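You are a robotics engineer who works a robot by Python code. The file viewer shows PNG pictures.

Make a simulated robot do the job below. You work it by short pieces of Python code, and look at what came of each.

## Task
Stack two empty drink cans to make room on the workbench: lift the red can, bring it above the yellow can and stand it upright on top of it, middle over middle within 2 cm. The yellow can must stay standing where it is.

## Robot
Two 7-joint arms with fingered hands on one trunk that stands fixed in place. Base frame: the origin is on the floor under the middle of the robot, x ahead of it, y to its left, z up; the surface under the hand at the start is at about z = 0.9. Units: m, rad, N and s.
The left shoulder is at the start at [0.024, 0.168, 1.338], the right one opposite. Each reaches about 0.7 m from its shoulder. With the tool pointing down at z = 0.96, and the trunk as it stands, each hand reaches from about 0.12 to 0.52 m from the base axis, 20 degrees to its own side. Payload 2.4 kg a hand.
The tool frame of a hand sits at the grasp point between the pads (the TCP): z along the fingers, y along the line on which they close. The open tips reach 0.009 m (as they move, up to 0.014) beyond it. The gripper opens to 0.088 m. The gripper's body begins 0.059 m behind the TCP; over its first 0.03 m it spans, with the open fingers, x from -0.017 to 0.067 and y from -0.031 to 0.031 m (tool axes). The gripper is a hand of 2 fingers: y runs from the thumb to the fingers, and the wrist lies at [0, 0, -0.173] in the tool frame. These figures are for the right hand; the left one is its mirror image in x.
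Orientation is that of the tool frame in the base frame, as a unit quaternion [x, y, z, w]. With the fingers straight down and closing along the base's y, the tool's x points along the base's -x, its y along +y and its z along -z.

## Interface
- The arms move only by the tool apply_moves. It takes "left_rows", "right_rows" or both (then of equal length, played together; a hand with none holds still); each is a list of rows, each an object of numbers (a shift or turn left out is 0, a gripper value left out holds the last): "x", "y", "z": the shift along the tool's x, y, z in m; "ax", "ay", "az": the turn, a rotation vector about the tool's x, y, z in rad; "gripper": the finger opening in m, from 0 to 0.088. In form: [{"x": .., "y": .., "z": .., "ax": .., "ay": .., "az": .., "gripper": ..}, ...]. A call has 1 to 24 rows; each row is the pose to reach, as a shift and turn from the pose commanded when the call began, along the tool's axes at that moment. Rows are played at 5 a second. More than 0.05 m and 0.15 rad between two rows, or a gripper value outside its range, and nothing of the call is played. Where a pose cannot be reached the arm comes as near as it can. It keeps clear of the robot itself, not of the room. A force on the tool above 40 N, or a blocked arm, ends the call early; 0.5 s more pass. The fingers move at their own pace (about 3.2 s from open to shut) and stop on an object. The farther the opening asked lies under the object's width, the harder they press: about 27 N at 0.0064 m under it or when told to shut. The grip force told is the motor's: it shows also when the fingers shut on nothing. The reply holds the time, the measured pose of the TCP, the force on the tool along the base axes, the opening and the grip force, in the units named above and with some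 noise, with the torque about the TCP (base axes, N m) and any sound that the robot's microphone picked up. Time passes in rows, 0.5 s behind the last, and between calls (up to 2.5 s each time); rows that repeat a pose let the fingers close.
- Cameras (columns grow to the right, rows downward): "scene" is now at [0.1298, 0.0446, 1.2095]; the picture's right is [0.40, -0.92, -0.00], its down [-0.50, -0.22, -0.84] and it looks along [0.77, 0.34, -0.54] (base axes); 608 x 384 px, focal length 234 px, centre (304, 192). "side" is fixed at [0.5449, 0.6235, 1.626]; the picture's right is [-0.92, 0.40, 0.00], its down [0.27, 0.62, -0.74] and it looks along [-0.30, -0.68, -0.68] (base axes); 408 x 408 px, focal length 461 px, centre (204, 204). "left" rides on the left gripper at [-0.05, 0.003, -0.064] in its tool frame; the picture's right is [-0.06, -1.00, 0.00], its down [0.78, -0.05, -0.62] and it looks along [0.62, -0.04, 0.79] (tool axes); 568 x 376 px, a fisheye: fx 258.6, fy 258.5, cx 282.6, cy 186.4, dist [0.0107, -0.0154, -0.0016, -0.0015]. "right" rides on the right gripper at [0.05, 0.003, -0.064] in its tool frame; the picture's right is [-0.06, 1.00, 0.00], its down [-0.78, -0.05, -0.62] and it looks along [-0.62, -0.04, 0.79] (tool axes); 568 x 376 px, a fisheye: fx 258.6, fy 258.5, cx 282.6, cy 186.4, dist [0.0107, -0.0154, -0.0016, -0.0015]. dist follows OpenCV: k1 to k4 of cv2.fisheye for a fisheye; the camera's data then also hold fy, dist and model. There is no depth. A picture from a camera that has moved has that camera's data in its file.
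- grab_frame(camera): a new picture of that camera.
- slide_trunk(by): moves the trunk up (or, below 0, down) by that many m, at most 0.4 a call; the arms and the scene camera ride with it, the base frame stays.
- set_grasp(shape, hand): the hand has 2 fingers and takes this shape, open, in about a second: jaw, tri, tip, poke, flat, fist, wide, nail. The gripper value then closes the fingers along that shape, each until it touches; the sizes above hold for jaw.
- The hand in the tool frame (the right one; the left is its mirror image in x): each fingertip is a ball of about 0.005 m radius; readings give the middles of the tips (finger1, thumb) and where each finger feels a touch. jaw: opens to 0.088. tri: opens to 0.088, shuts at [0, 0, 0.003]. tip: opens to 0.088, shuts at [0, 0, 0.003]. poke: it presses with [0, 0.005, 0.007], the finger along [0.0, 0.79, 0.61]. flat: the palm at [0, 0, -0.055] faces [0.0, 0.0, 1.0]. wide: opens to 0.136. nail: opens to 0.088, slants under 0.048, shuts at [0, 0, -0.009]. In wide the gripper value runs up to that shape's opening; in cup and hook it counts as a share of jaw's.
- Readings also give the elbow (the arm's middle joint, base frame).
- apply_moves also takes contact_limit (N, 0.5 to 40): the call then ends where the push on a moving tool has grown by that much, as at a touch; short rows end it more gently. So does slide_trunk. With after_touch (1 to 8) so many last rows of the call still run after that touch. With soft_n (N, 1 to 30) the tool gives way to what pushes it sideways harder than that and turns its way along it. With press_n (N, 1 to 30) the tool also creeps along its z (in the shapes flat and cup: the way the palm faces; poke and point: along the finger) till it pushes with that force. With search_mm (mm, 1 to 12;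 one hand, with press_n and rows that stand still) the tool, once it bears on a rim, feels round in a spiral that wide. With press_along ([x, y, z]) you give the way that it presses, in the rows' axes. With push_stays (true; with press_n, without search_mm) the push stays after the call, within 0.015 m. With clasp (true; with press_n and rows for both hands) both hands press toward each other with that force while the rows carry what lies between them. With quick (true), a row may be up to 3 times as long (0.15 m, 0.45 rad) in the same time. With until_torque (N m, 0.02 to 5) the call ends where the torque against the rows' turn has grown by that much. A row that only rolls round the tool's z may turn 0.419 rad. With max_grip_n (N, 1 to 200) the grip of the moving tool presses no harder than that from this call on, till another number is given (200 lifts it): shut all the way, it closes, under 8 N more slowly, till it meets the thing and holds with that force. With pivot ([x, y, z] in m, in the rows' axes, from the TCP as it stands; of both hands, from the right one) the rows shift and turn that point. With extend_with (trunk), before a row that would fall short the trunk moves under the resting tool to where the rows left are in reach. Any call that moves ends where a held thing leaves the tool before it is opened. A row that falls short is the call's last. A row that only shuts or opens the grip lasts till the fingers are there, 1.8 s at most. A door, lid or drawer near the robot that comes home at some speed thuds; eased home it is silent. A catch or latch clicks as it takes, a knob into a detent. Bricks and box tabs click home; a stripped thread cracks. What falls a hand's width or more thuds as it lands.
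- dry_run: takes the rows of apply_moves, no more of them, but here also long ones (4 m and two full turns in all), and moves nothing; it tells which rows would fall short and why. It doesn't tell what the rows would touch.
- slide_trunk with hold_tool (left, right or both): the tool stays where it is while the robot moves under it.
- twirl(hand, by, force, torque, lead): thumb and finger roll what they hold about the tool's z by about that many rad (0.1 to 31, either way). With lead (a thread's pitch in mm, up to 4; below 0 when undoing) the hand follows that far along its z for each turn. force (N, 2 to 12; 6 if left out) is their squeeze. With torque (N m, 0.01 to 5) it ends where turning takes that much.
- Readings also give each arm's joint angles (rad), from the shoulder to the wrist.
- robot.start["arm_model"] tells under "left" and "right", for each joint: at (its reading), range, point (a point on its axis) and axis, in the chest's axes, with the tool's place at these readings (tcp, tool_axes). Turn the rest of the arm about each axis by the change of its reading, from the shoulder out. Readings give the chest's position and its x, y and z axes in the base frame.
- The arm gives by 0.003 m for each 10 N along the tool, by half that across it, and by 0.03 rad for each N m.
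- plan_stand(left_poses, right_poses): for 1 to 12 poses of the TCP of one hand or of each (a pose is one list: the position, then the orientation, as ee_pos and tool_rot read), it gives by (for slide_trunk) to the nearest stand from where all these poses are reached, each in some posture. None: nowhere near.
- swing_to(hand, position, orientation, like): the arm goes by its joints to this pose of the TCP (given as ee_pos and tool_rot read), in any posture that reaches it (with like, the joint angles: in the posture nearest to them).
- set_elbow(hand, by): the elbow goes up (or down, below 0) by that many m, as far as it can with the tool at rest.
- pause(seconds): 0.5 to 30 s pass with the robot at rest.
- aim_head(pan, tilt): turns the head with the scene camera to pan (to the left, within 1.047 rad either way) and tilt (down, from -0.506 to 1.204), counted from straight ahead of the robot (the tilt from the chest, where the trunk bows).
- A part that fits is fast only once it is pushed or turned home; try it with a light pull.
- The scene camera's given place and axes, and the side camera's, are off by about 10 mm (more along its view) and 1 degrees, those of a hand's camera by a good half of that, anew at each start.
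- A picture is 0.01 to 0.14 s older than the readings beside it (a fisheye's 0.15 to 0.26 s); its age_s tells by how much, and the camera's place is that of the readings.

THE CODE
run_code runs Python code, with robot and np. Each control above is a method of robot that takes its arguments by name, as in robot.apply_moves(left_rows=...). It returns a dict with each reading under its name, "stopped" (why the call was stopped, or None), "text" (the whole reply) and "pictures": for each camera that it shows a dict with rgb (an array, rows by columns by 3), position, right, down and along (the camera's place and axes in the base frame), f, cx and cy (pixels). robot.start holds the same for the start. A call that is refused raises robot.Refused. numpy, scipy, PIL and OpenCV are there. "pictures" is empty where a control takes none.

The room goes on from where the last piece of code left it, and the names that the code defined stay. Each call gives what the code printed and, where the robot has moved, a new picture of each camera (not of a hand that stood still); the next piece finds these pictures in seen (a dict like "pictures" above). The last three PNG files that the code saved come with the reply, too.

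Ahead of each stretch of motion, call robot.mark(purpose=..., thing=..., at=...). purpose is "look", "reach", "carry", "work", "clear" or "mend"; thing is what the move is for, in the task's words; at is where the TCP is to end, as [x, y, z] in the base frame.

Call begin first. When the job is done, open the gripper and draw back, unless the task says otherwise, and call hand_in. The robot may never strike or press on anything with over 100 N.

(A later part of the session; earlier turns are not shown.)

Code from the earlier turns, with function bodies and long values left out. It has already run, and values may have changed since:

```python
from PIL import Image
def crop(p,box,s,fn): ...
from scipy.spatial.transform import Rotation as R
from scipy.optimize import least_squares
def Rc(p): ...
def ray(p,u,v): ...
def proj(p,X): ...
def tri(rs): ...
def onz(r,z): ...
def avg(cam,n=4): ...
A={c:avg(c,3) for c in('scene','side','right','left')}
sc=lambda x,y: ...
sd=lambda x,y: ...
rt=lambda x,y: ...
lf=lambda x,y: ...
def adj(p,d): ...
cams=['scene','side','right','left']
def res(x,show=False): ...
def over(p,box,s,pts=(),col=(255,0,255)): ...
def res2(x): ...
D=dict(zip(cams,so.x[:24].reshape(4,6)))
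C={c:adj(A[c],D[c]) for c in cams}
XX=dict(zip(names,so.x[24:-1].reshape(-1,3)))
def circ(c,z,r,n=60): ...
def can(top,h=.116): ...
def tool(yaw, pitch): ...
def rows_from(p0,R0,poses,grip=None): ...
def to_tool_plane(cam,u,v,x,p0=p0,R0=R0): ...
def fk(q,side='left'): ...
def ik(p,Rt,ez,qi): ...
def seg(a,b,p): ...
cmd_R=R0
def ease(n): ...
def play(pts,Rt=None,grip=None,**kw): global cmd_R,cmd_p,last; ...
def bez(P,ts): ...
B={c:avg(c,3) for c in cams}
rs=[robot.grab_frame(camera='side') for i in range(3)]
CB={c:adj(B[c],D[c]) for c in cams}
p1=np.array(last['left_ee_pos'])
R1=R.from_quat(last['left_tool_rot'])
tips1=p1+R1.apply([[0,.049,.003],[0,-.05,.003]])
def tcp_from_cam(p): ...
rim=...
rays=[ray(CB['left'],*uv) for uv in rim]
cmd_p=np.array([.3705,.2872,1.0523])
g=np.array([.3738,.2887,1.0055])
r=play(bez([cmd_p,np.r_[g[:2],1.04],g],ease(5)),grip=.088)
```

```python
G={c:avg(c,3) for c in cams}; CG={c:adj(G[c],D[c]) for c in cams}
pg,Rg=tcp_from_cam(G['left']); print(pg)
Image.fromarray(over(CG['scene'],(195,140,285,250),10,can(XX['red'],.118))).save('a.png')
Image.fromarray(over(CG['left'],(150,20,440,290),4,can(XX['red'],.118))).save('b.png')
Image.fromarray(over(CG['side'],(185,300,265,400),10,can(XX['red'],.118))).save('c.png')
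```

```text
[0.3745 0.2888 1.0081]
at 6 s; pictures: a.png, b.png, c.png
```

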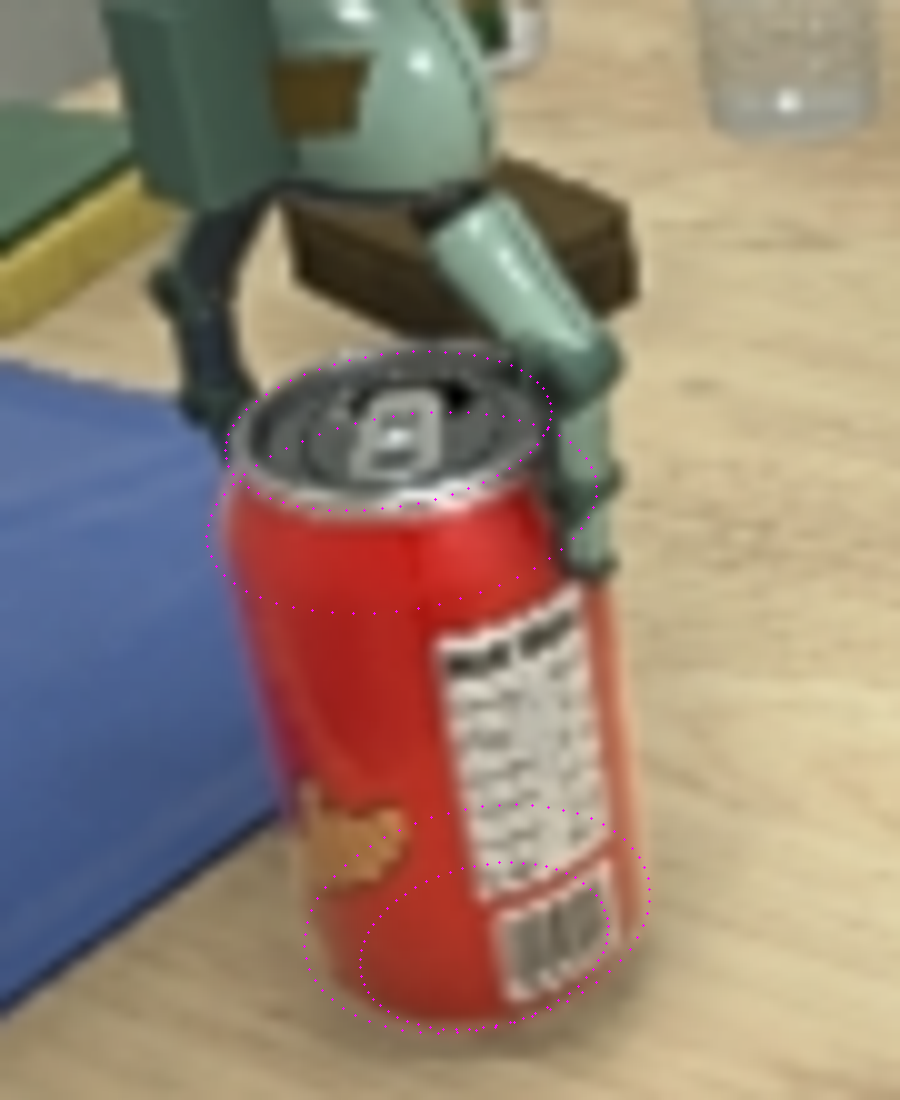

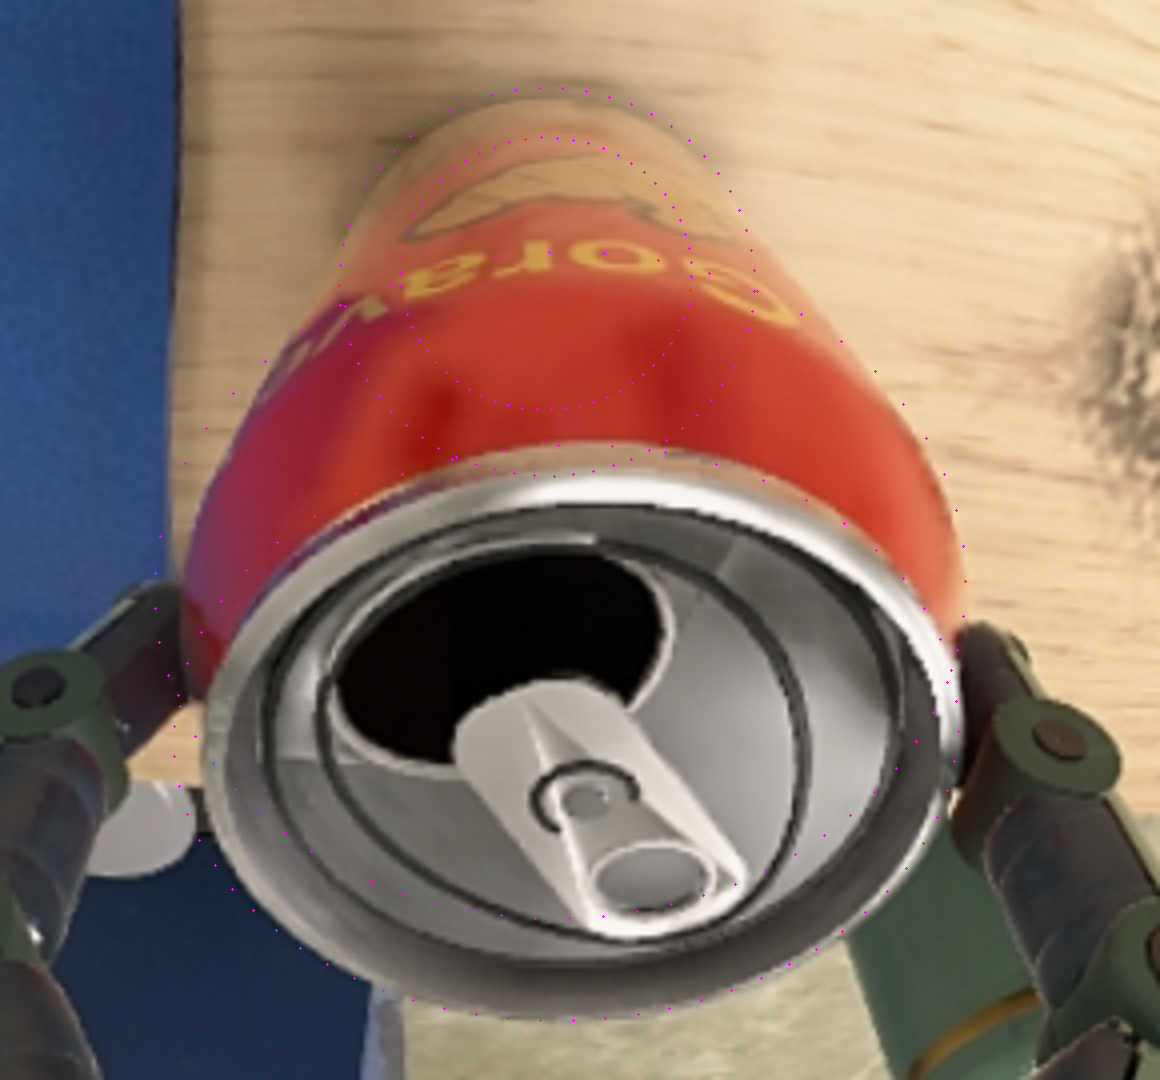

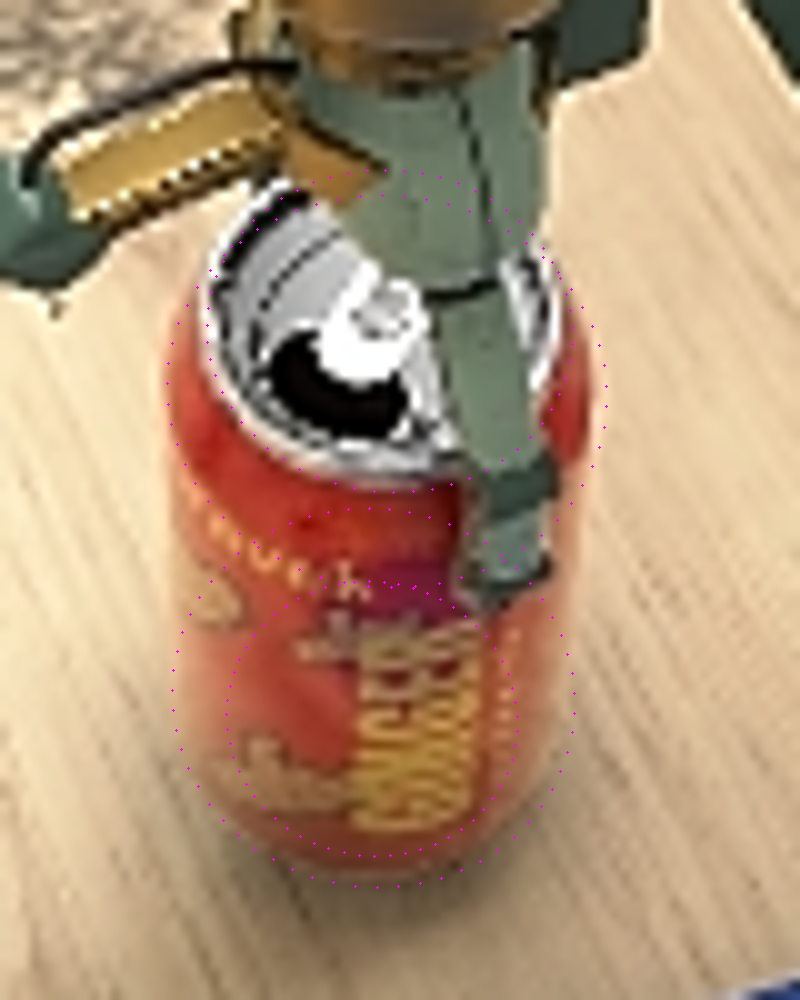

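```python
cmd_p=np.array([.3747,.2890,1.0075])
above=np.array([XX['yel'][0],XX['yel'][1]+.0013,1.0075+.118+.019])
path=bez([cmd_p,cmd_p+[0,0,.13],np.r_[cmd_p[:2]*.6+above[:2]*.4,1.155],above],ease(18))
print([(round(np.linalg.norm(p[:2]-XX['yel'][:2]),3),round(p[2]-1.0075-.118,3)) for p in path], max(np.linalg.norm(np.diff(path,axis=0),axis=1)))
d=robot.dry_run(left_rows=rows_from(cmd_p,cmd_R,[(p,cmd_R) for p in path]))['text']; print(d)
if d.startswith('every row'):
    robot.mark(purpose='carry',thing='red can',at=[float(v) for v in above-[0,0,.019]])
    play(path)
```

```text
[(np.float64(0.277), np.float64(-0.115)), (np.float64(0.276), np.float64(-0.105)), (np.float64(0.275), np.float64(-0.091)), (np.float64(0.272), np.float64(-0.074)), (np.float64(0.265), np.float64(-0.056)), (np.float64(0.256), np.float64(-0.038)), (np.float64(0.242), np.float64(-0.022)), (np.float64(0.223), np.float64(-0.008)), (np.float64(0.201), np.float64(0.003)), (np.float64(0.175), np.float64(0.011)), (np.float64(0.147), np.float64(0.017)), (np.float64(0.118), np.float64(0.02)), (np.float64(0.089), np.float64(0.021)), (np.float64(0.061), np.float64(0.021)), (np.float64(0.037), np.float64(0.021)), (np.float64(0.018), np.float64(0.02)), (np.float64(0.006), np.float64(0.019)), (np.float64(0.001), np.float64(0.019))] 0.029587583701133503
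every row is in reach
left fingertips at the last pose, as now bent (base frame): [[0.473, 0.065, 1.139], [0.473, -0.006, 1.14]]
clock: 11.0
left_ee_pos: [0.4724, 0.0309, 1.1423]
left_tool_rot: [0.0, 1.0, 0.0, 0.0]
left_ft_force: [0.0, 0.3, -0.4]
left_torque: [0.02, -0.02, -0.02]
left_gripper_width: 0.0593
left_finger_force: 6.1
left_shape: jaw
left_fingertips: [[0.0002, 0.0336, 0.0038], [0.0003, -0.0358, 0.0022]]
left_touch: [[0.0008, 0.0309, 0.0033], [0.0001, -0.0333, 0.0032]]
left_joint angles: [1.382, 0.239, -1.285, 1.164, 1.292, -1.703, 2.45]
left_elbow: [0.2906, 0.2069, 1.2927]
right_ee_pos: [0.3588, 0.0004, 1.3346]
right_tool_rot: [-0.001, 1.0, -0.001, -0.001]
right_ft_force: [0.4, -0.1, 0.6]
right_torque: [0.01, 0.01, -0.03]
right_gripper_width: 0.0878
right_finger_force: 0.1
right_shape: jaw
right_fingertips: [[0.0001, 0.0483, 0.0043], [-0.0007, -0.0499, 0.0031]]
right_joint angles: [1.772, 0.264, -1.171, 1.569, 1.765, -2.012, -0.187]
right_elbow: [0.2824, -0.2148, 1.3973]
left joints allow a turn about the tool's z of: [5.411, -0.524]
trunk travel left (down, up): [-0.567, 0.283]
chest position: [0.0091, 0.0008, 1.3386]
chest axes: [[0.9998, 0.0, -0.0198], [0.0, 1.0, -0.0001], [0.0198, 0.0001, 0.9998]]
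head pan, tilt: [0.41, 0.571]
at 11 s; pictures: scene, left, side
```

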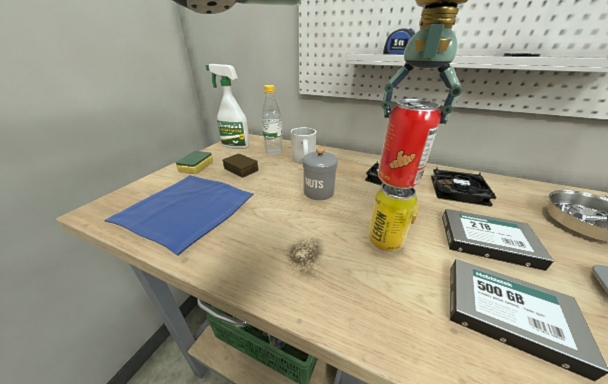

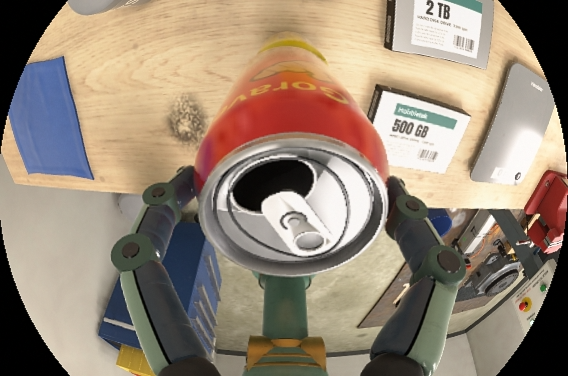

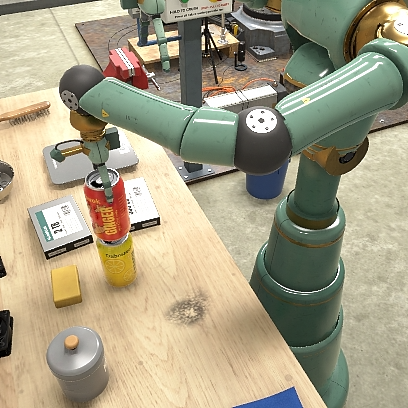

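```python
H={c:avg(c,4) for c in cams}; CH={c:adj(H[c],D[c]) for c in cams}
ph,Rh=tcp_from_cam(H['left']); print(ph)
rtop=np.r_[XX['yel'][:2],1.1428+.0165]
def can2(top,h=.118): return [circ(top,top[2],.0268),circ(top,top[2]-.018,.0323),circ(top,top[2]-h+.009,.0323)]
pts=can2(rtop)+can2(XX['yel'])
def both(p,box,s): return np.hstack([over(p,box,s),over(p,box,s,pts)])
Image.fromarray(both(CH['scene'],(360,90,460,260),7)).save('a.png')
Image.fromarray(both(CH['side'],(75,160,150,295),9)).save('b.png')
Image.fromarray(both(CH['right'],(260,70,360,220),8)).save('c.png')
```

```text
[0.4726 0.0319 1.1421]
at 11 s; pictures: a.png, b.png, c.png
```

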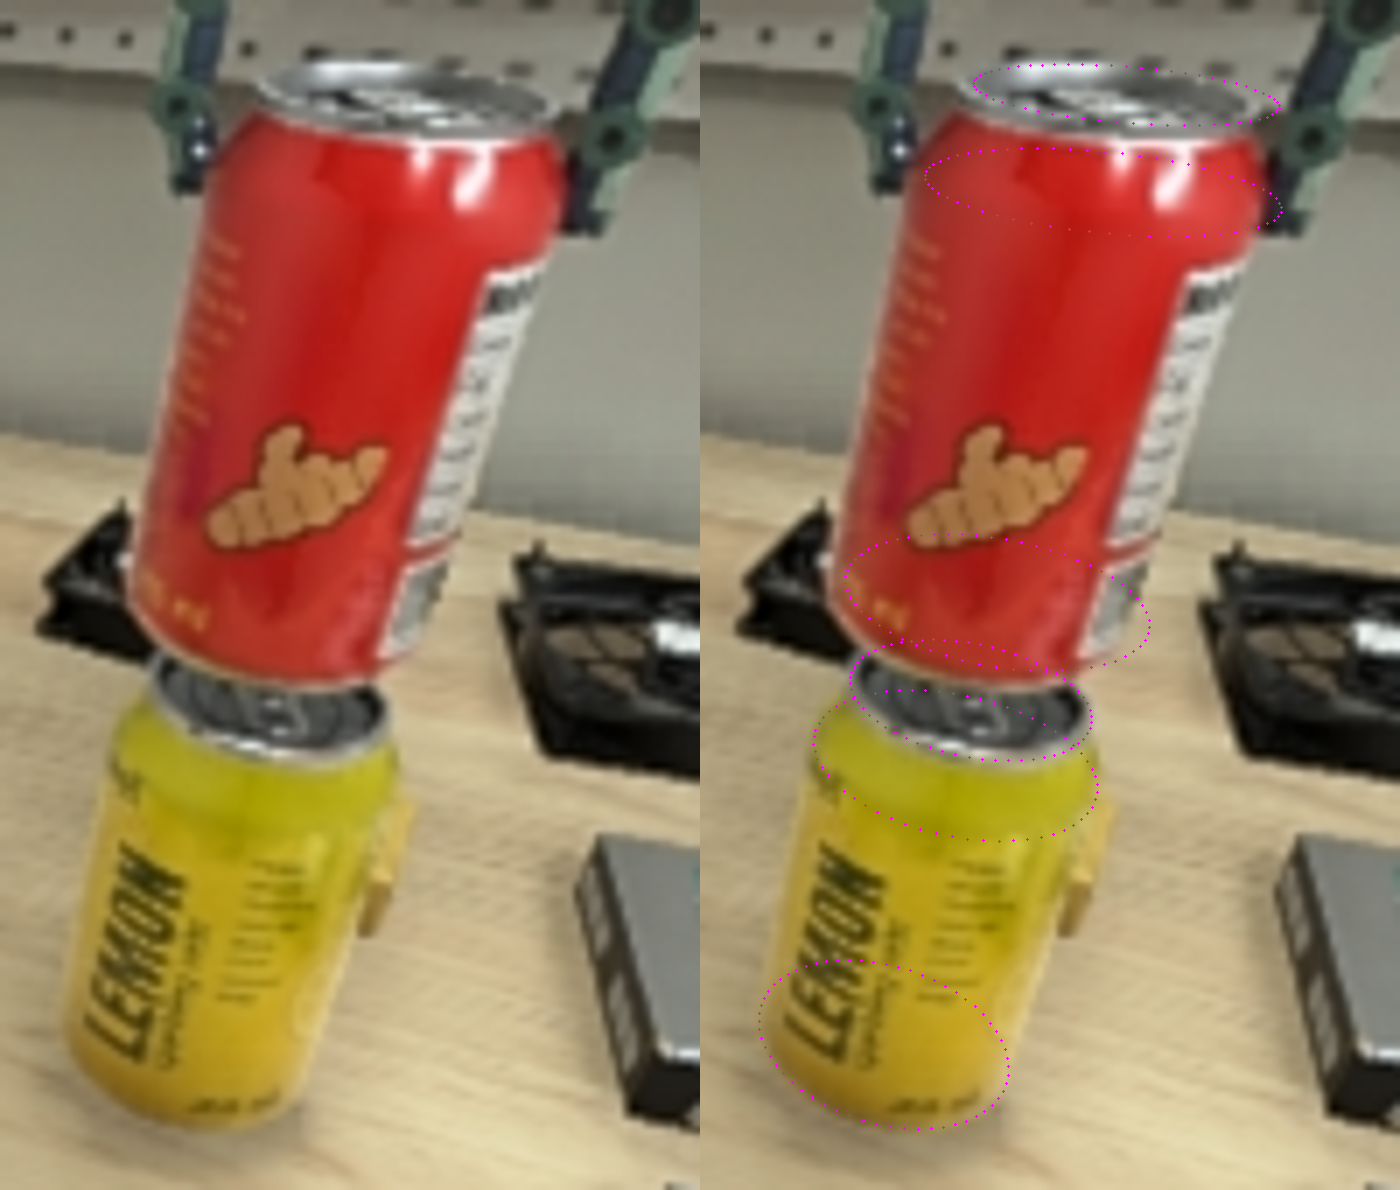

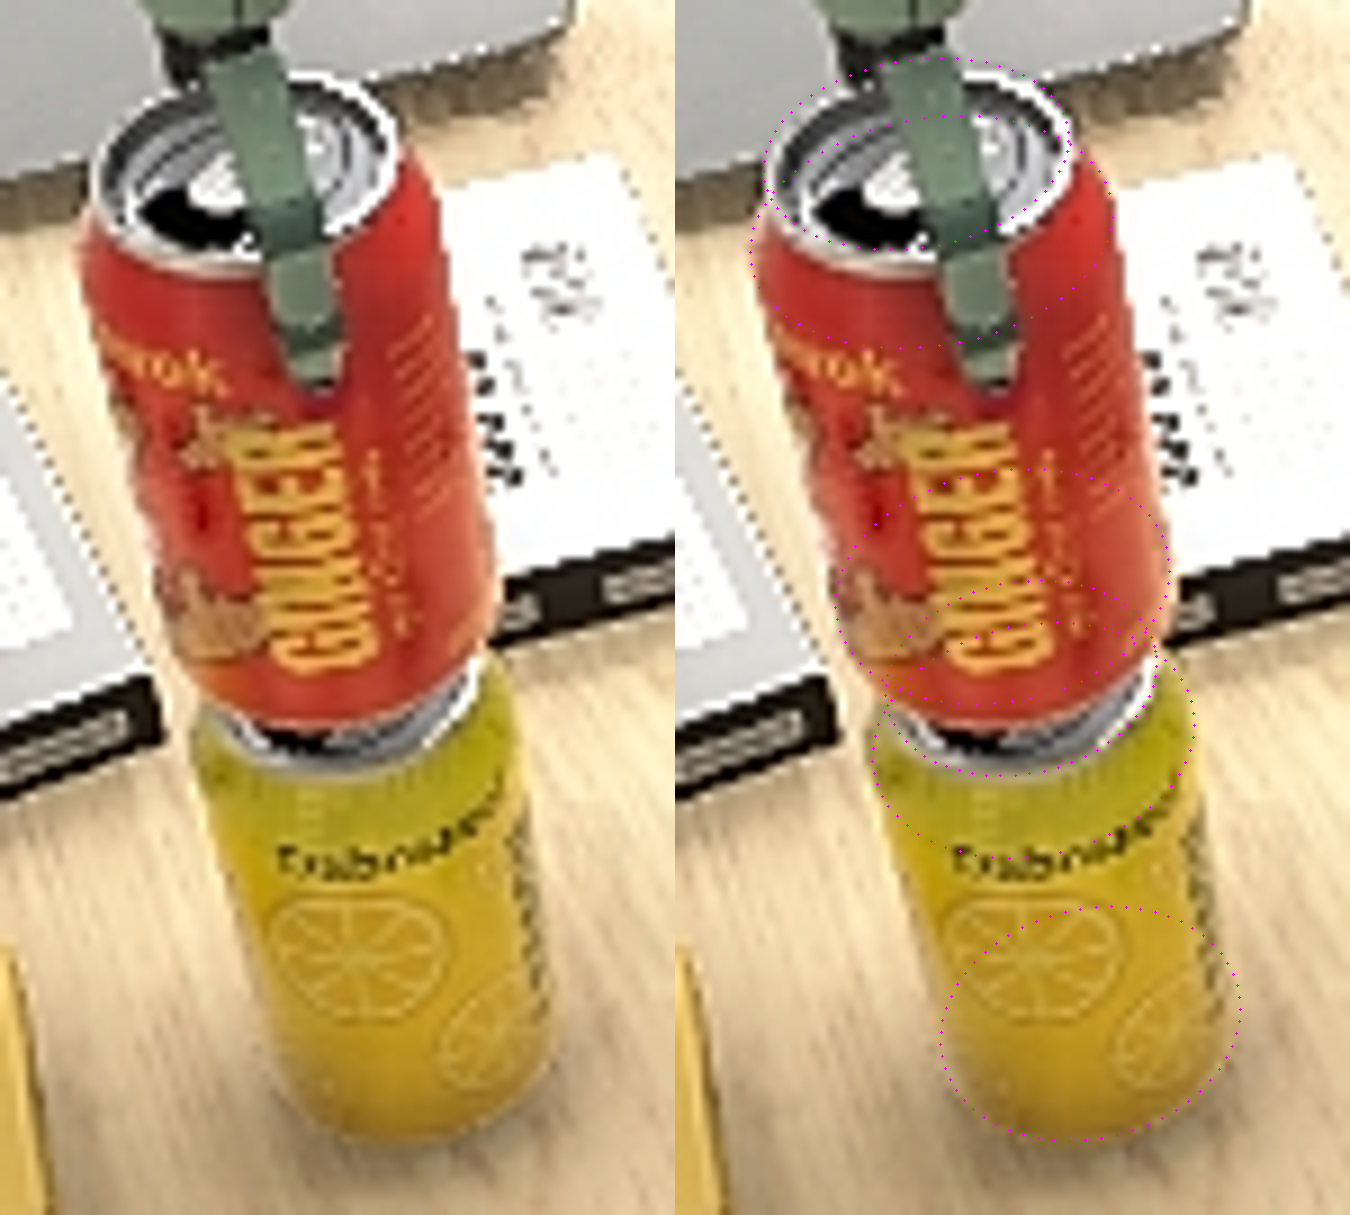

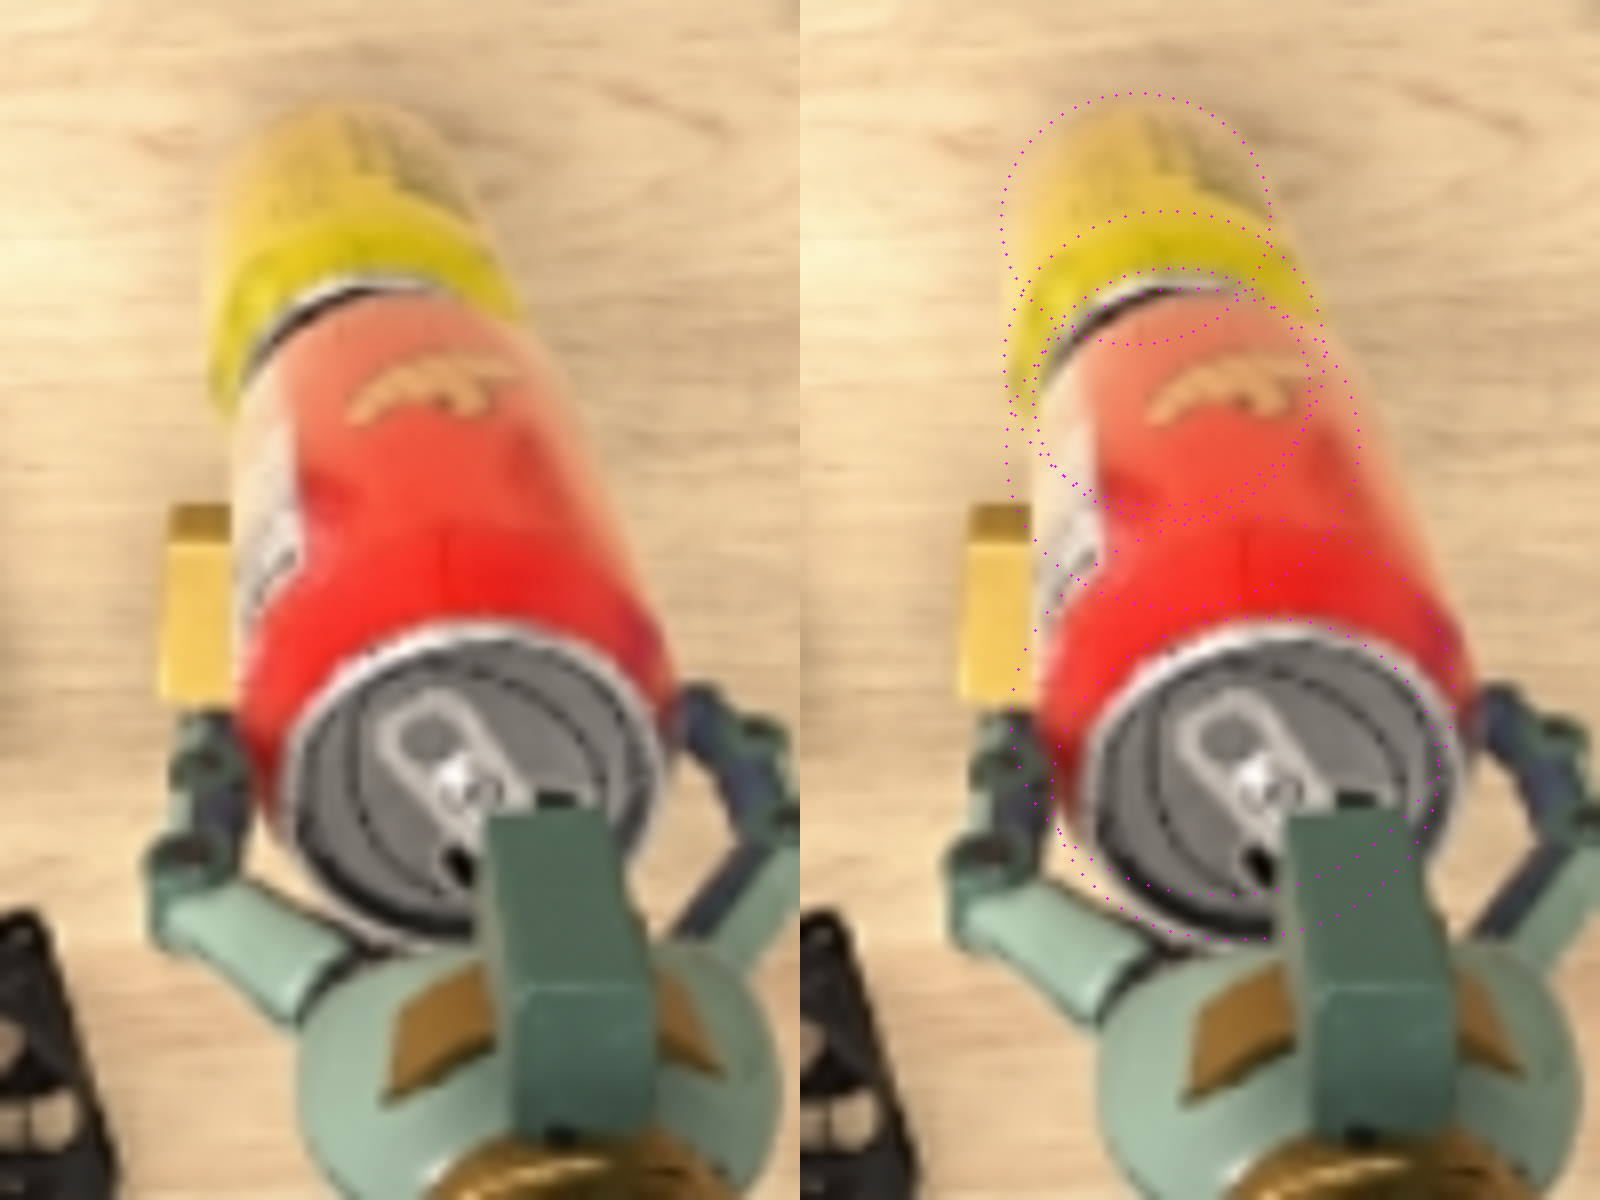

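```python
s=cmd_p.copy(); c=np.array([-.0005,-.0033,0])
path=[s+c*.55-[0,0,.003],s+c-[0,0,.007],s+c-[0,0,.010]]+[s+c-[0,0,.010+.0013*i] for i in range(1,13)]
robot.mark(purpose='carry',thing='red can',at=[float(v) for v in np.r_[(s+c)[:2],1.125]])
play(path,contact_limit=2.0)
J={c:avg(c,3) for c in cams}; CJ={c:adj(J[c],D[c]) for c in cams}
pts=can2(np.r_[XX['yel'][:2],last['left_ee_pos'][2]+.0165])+can2(XX['yel'])
Image.fromarray(both(CJ['scene'],(360,90,460,260),7)).save('a.png')
Image.fromarray(both(CJ['side'],(75,160,150,295),9)).save('b.png')
Image.fromarray(both(CJ['right'],(260,70,360,220),8)).save('c.png')
```

```text
clock: 13.3
left_ee_pos: [0.4715, 0.0281, 1.1273]
left_tool_rot: [0.0, 1.0, -0.001, 0.0]
left_ft_force: [-0.2, 0.0, 1.3]
left_torque: [0.01, 0.03, 0.0]
left_gripper_width: 0.0587
left_finger_force: 5.7
left_shape: jaw
left_fingertips: [[0.0007, 0.0341, 0.0023], [0.0003, -0.0358, 0.0022]]
left_touch: [[-0.0007, 0.0304, 0.0027], [0.0002, -0.0327, 0.0031]]
left_joint angles: [1.356, 0.229, -1.293, 1.154, 1.272, -1.677, 2.449]
left_elbow: [0.2904, 0.2016, 1.2813]
right_ee_pos: [0.3588, 0.0004, 1.3346]
right_tool_rot: [-0.001, 1.0, -0.001, -0.001]
right_ft_force: [0.5, 0.3, -0.1]
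right_torque: [0.0, 0.01, 0.0]
right_gripper_width: 0.0878
right_finger_force: 0.0
right_shape: jaw
right_fingertips: [[0.0001, 0.0483, 0.0043], [-0.0007, -0.0499, 0.0031]]
right_joint angles: [1.772, 0.264, -1.171, 1.567, 1.765, -2.012, -0.187]
right_elbow: [0.2824, -0.2148, 1.3973]
left joints allow a turn about the tool's z of: [5.411, -0.524]
trunk travel left (down, up): [-0.567, 0.283]
chest position: [0.009, 0.0008, 1.3386]
chest axes: [[0.9998, 0.0, -0.0198], [0.0, 1.0, -0.0001], [0.0198, 0.0001, 0.9998]]
head pan, tilt: [0.41, 0.571]
stopped in row 9 (left hand): the force on the tool changed by as much as was asked; the commanded pose now lies on the row's line, as far along as the tool got
at 13 s; pictures: scene, left, side, a.png, b.png, c.png
```

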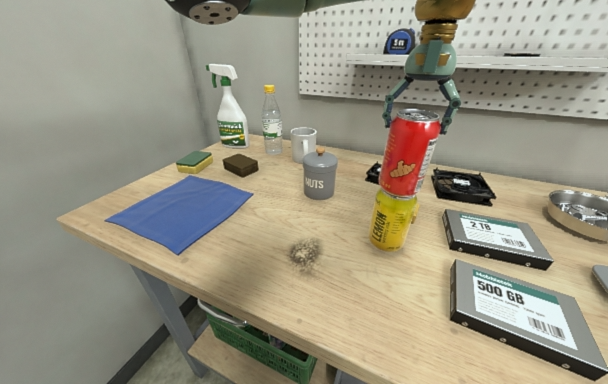

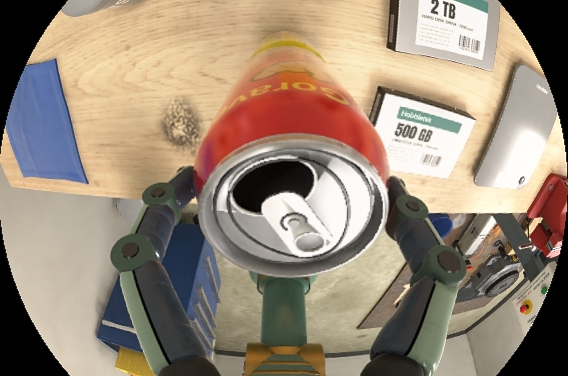

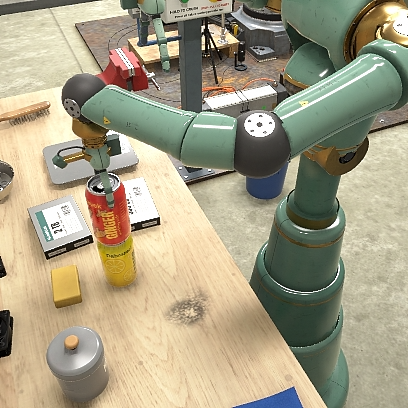

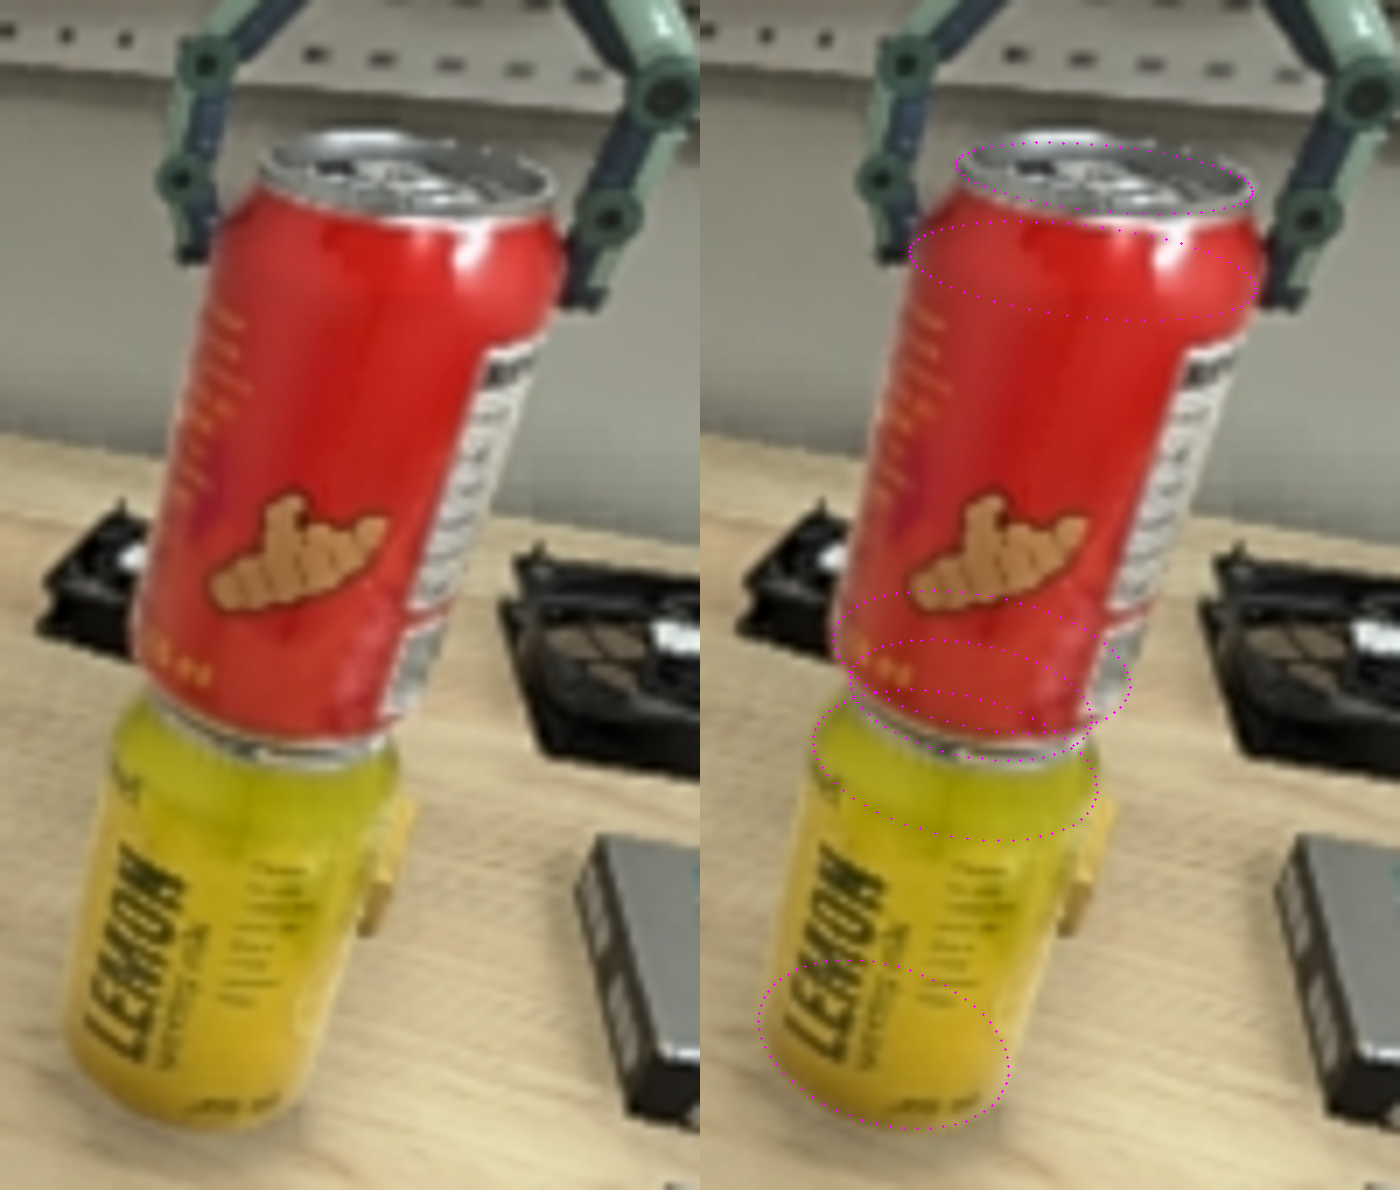

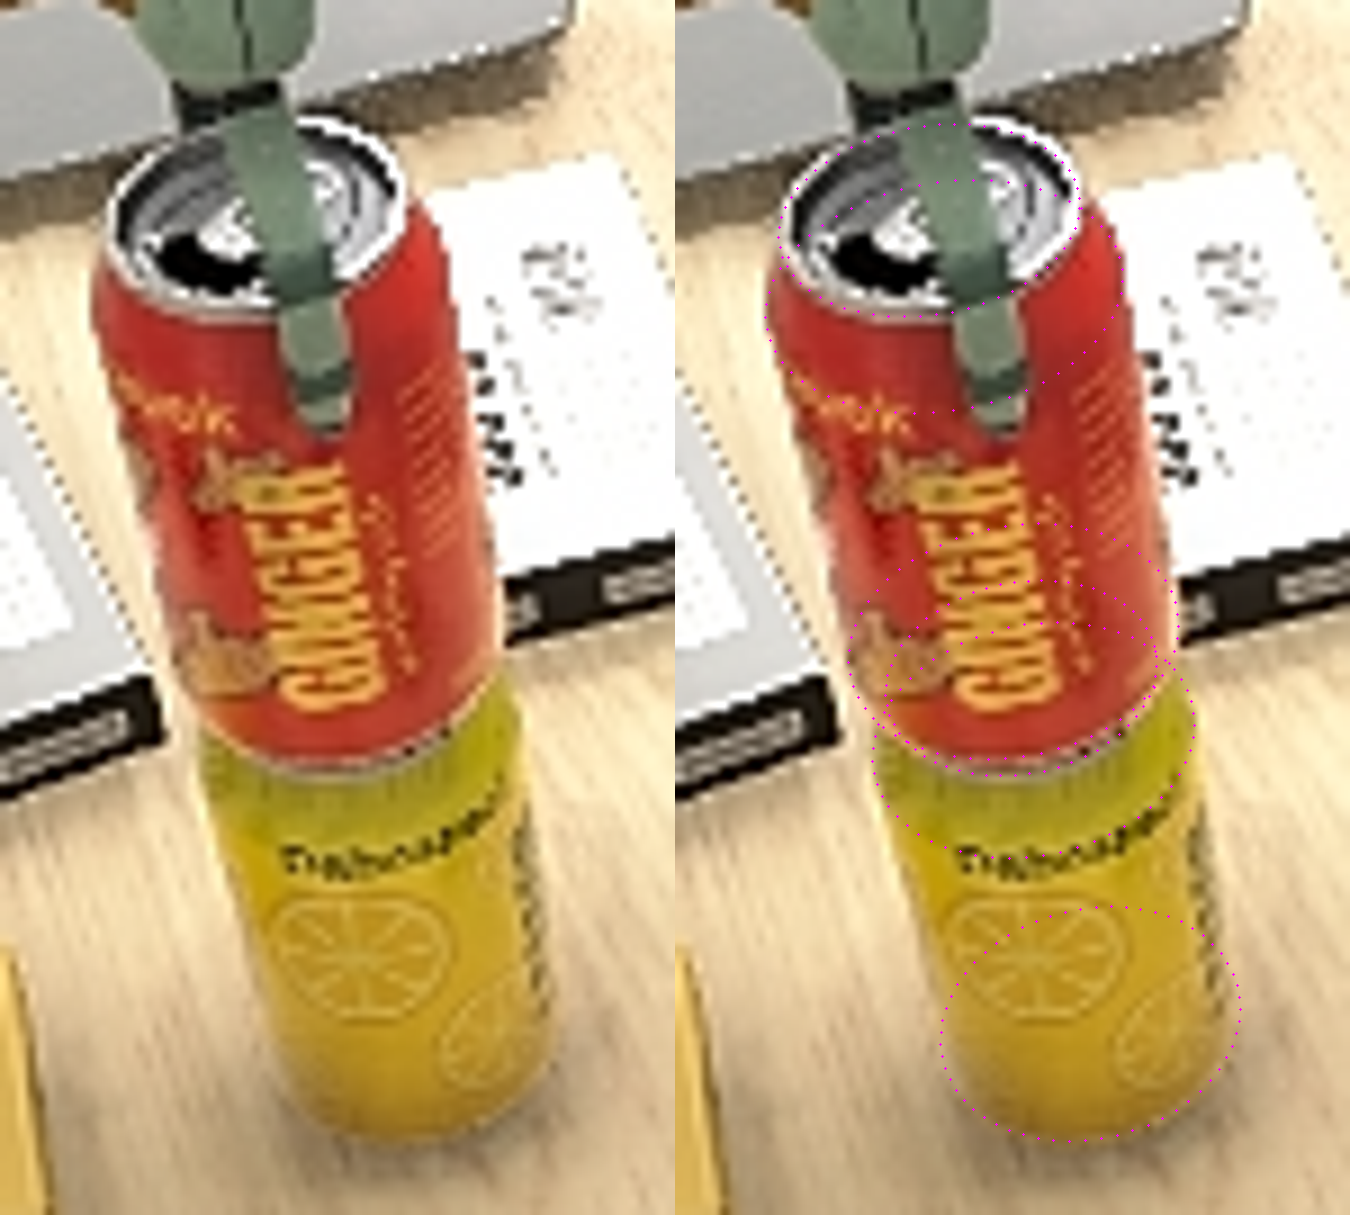

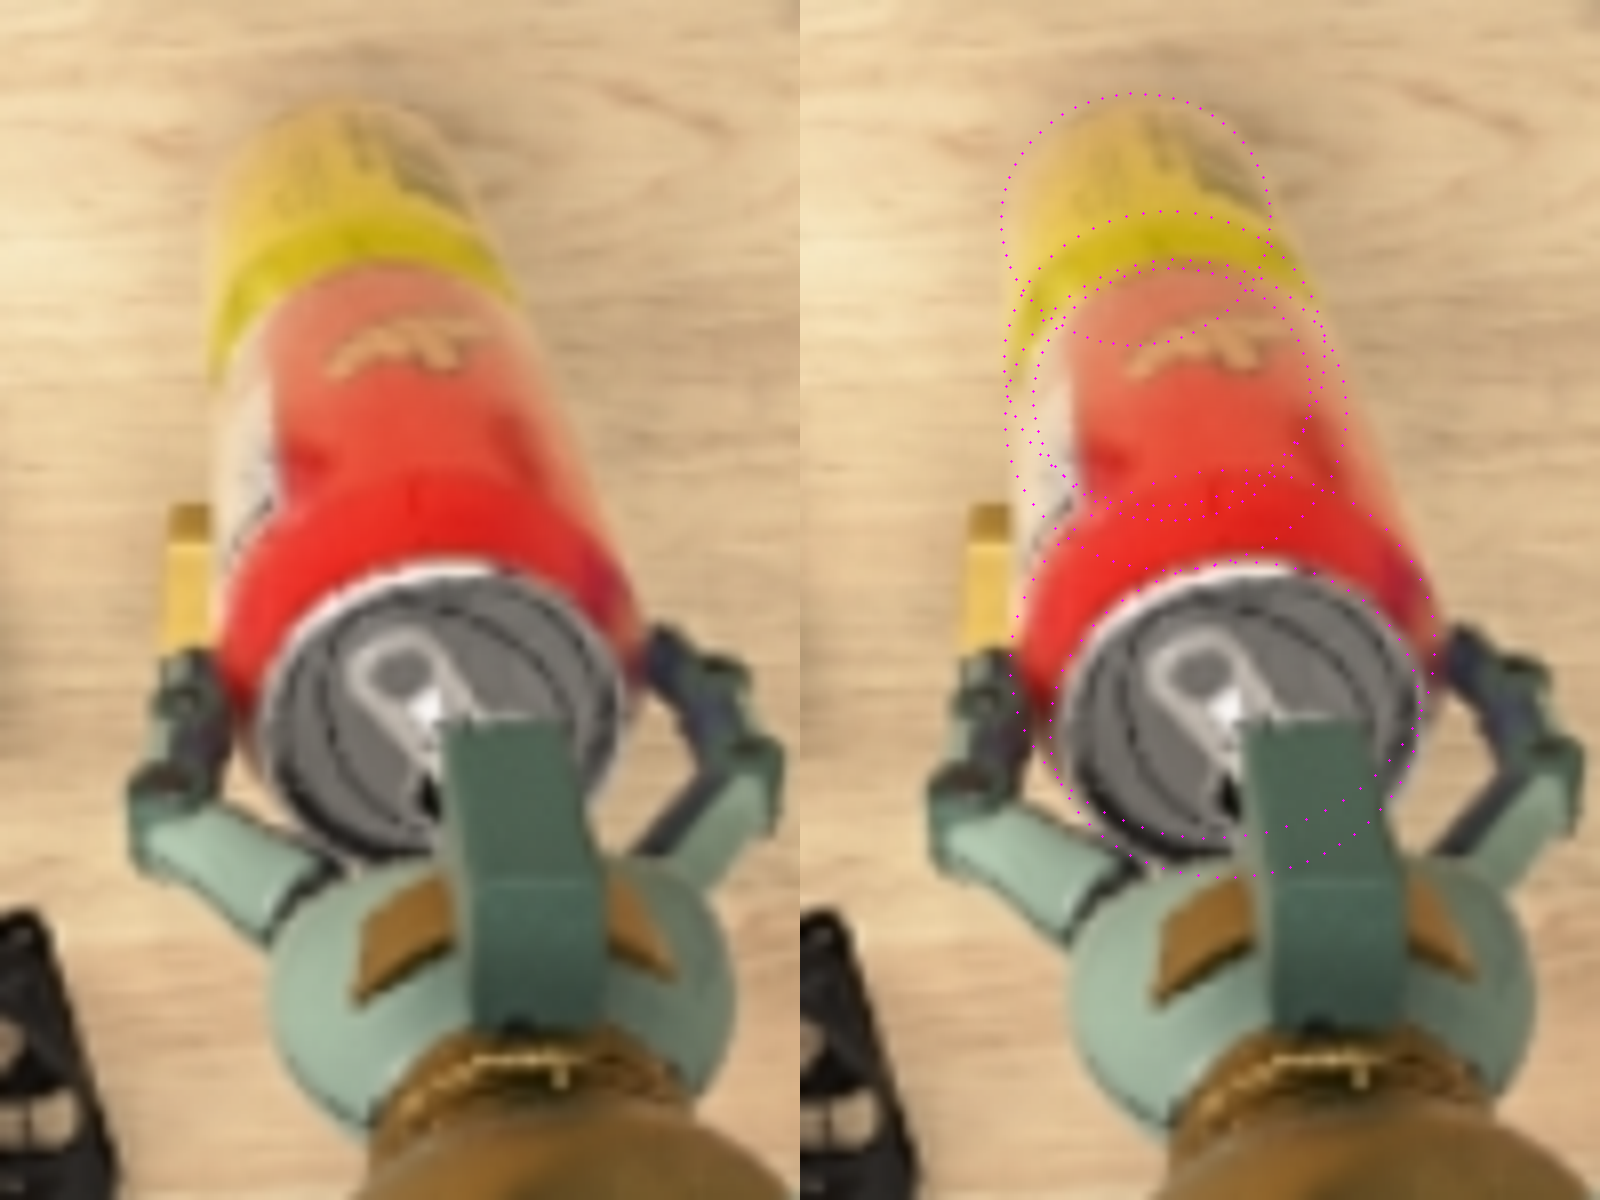

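```python
s=cmd_p.copy(); end=s+[-.02,.15,.10]
up=[s+[0,0,z] for z in(.005,.016,.03,.044)]
arc=bez([up[-1],s+[0,0,.075],s+[0,.07,.09],end],[.15,.32,.5,.67,.82,.94,1])
path=up+arc; print(np.array(path)-s)
d=robot.dry_run(left_rows=rows_from(cmd_p,cmd_R,[(p,cmd_R) for p in path]))['text']; print(d)
if d.startswith('every row'):
    robot.mark(purpose='clear',thing='red can',at=[float(v) for v in end])
    r=play([s],grip=.088)
    if not r['stopped'] and r['left_gripper_width']>.083: play(path,grip=.088)
```

```text
[[ 0.      0.      0.005 ]
 [ 0.      0.      0.016 ]
 [ 0.      0.      0.03  ]
 [ 0.      0.      0.044 ]
 [-0.0001  0.0045  0.0569]
 [-0.0007  0.0195  0.0692]
 [-0.0025  0.045   0.0799]
 [-0.006   0.0762  0.0881]
 [-0.011   0.1081  0.094 ]
 [-0.0166  0.1357  0.0981]
 [-0.02    0.15    0.1   ]]
every row is in reach
left fingertips at the last pose, as now bent (base frame): [[0.452, 0.211, 1.226], [0.452, 0.141, 1.226]]
clock: 14.5
left_ee_pos: [0.472, 0.0278, 1.1272]
left_tool_rot: [0.0, 1.0, -0.001, 0.0]
left_ft_force: [-0.9, 0.6, -0.5]
left_mean force: [0.15, 0.01, 0.47]
left_torque: [0.01, -0.03, -0.02]
left_gripper_width: 0.0872
left_finger_force: 0.2
left_shape: jaw
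left_fingertips: [[0.0008, 0.0493, 0.0029], [-0.0003, -0.0498, 0.0031]]
left_joint angles: [1.356, 0.225, -1.293, 1.148, 1.272, -1.677, 2.447]
left_elbow: [0.2904, 0.2016, 1.2813]
right_ee_pos: [0.3588, 0.0004, 1.3346]
right_tool_rot: [-0.001, 1.0, -0.001, -0.001]
right_ft_force: [-0.8, 0.1, -0.1]
right_mean force: [-0.37, -0.2, 0.05]
right_torque: [-0.01, 0.0, -0.05]
right_gripper_width: 0.0878
right_finger_force: 0.1
right_shape: jaw
right_fingertips: [[0.0001, 0.0483, 0.0043], [-0.0007, -0.0499, 0.0031]]
right_joint angles: [1.772, 0.264, -1.171, 1.569, 1.765, -2.012, -0.187]
right_elbow: [0.2824, -0.2148, 1.3973]
left joints allow a turn about the tool's z of: [5.411, -0.524]
trunk travel left (down, up): [-0.567, 0.283]
chest position: [0.009, 0.0008, 1.3386]
chest axes: [[0.9998, 0.0, -0.0198], [0.0, 1.0, 0.0], [0.0198, 0.0, 0.9998]]
head pan, tilt: [0.41, 0.571]
clock: 17.6
left_ee_pos: [0.4526, 0.1743, 1.2289]
left_tool_rot: [0.0, 1.0, -0.001, 0.0]
left_ft_force: [0.0, -0.1, 0.6]
left_torque: [0.0, 0.02, 0.02]
left_gripper_width: 0.0873
left_finger_force: 0.1
left_shape: jaw
left_fingertips: [[0.0008, 0.0493, 0.0029], [-0.0003, -0.0498, 0.0031]]
left_joint angles: [1.562, 0.682, -1.29, 1.433, 1.513, -1.829, 2.311]
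left_elbow: [0.2516, 0.317, 1.3446]
right_ee_pos: [0.3589, 0.0013, 1.3343]
right_tool_rot: [-0.001, 1.0, -0.001, -0.001]
right_ft_force: [0.8, 0.2, -0.4]
right_torque: [0.0, -0.01, -0.01]
right_gripper_width: 0.0878
right_finger_force: 0.0
right_shape: jaw
right_fingertips: [[0.0001, 0.0483, 0.0043], [-0.0007, -0.0499, 0.0031]]
right_joint angles: [1.77, 0.264, -1.173, 1.569, 1.763, -2.012, -0.187]
right_elbow: [0.2824, -0.2148, 1.3973]
left joints allow a turn about the tool's z of: [5.236, -0.698]
trunk travel left (down, up): [-0.567, 0.283]
chest position: [0.0096, 0.001, 1.3393]
chest axes: [[0.9998, 0.0, -0.0195], [0.0, 1.0, -0.0007], [0.0195, 0.0007, 0.9998]]
head pan, tilt: [0.41, 0.571]
at 18 s; pictures: scene, left, side
```

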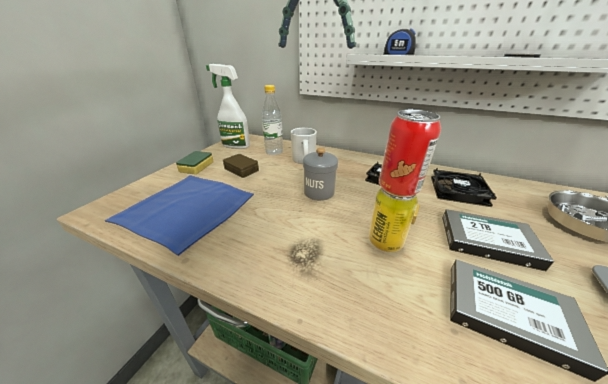

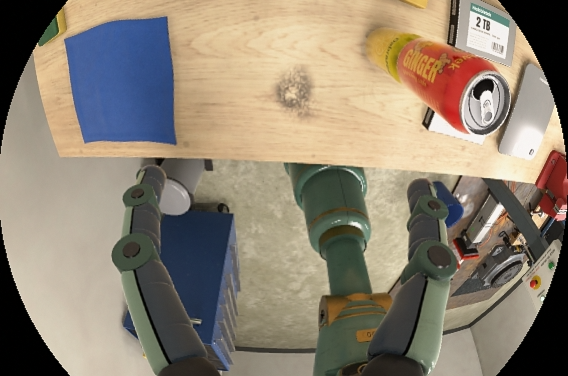

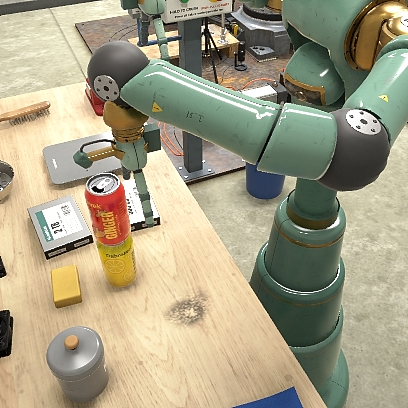

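```python
E={c:avg(c,3) for c in cams}; CE={c:adj(E[c],D[c]) for c in cams}
pts=can2(np.r_[XX['yel'][:2],1.1438])+can2(XX['yel'])
Image.fromarray(np.hstack([over(CE['scene'],(360,100,460,260),6,pts),over(CE['side'],(70,150,160,310),6,pts),over(CE['right'],(260,60,360,220),6,pts)])).save('a.png')
print(tri([ray(CE['scene'],418,115),ray(CE['side'],103.5,184.3),ray(CE['left'],487,103)]),XX['yel'])
Image.fromarray(np.clip(np.abs(E['scene']['rgb']-A['scene']['rgb'])*2,0,255).astype(np.uint8)).resize((1216,768)).save('b.png')
```

```text
(array([0.4722, 0.0296, 1.1445]), [0.0001, 0.001, 0.0009]) [0.4718 0.0297 1.024 ]
at 18 s; pictures: a.png, b.png
```

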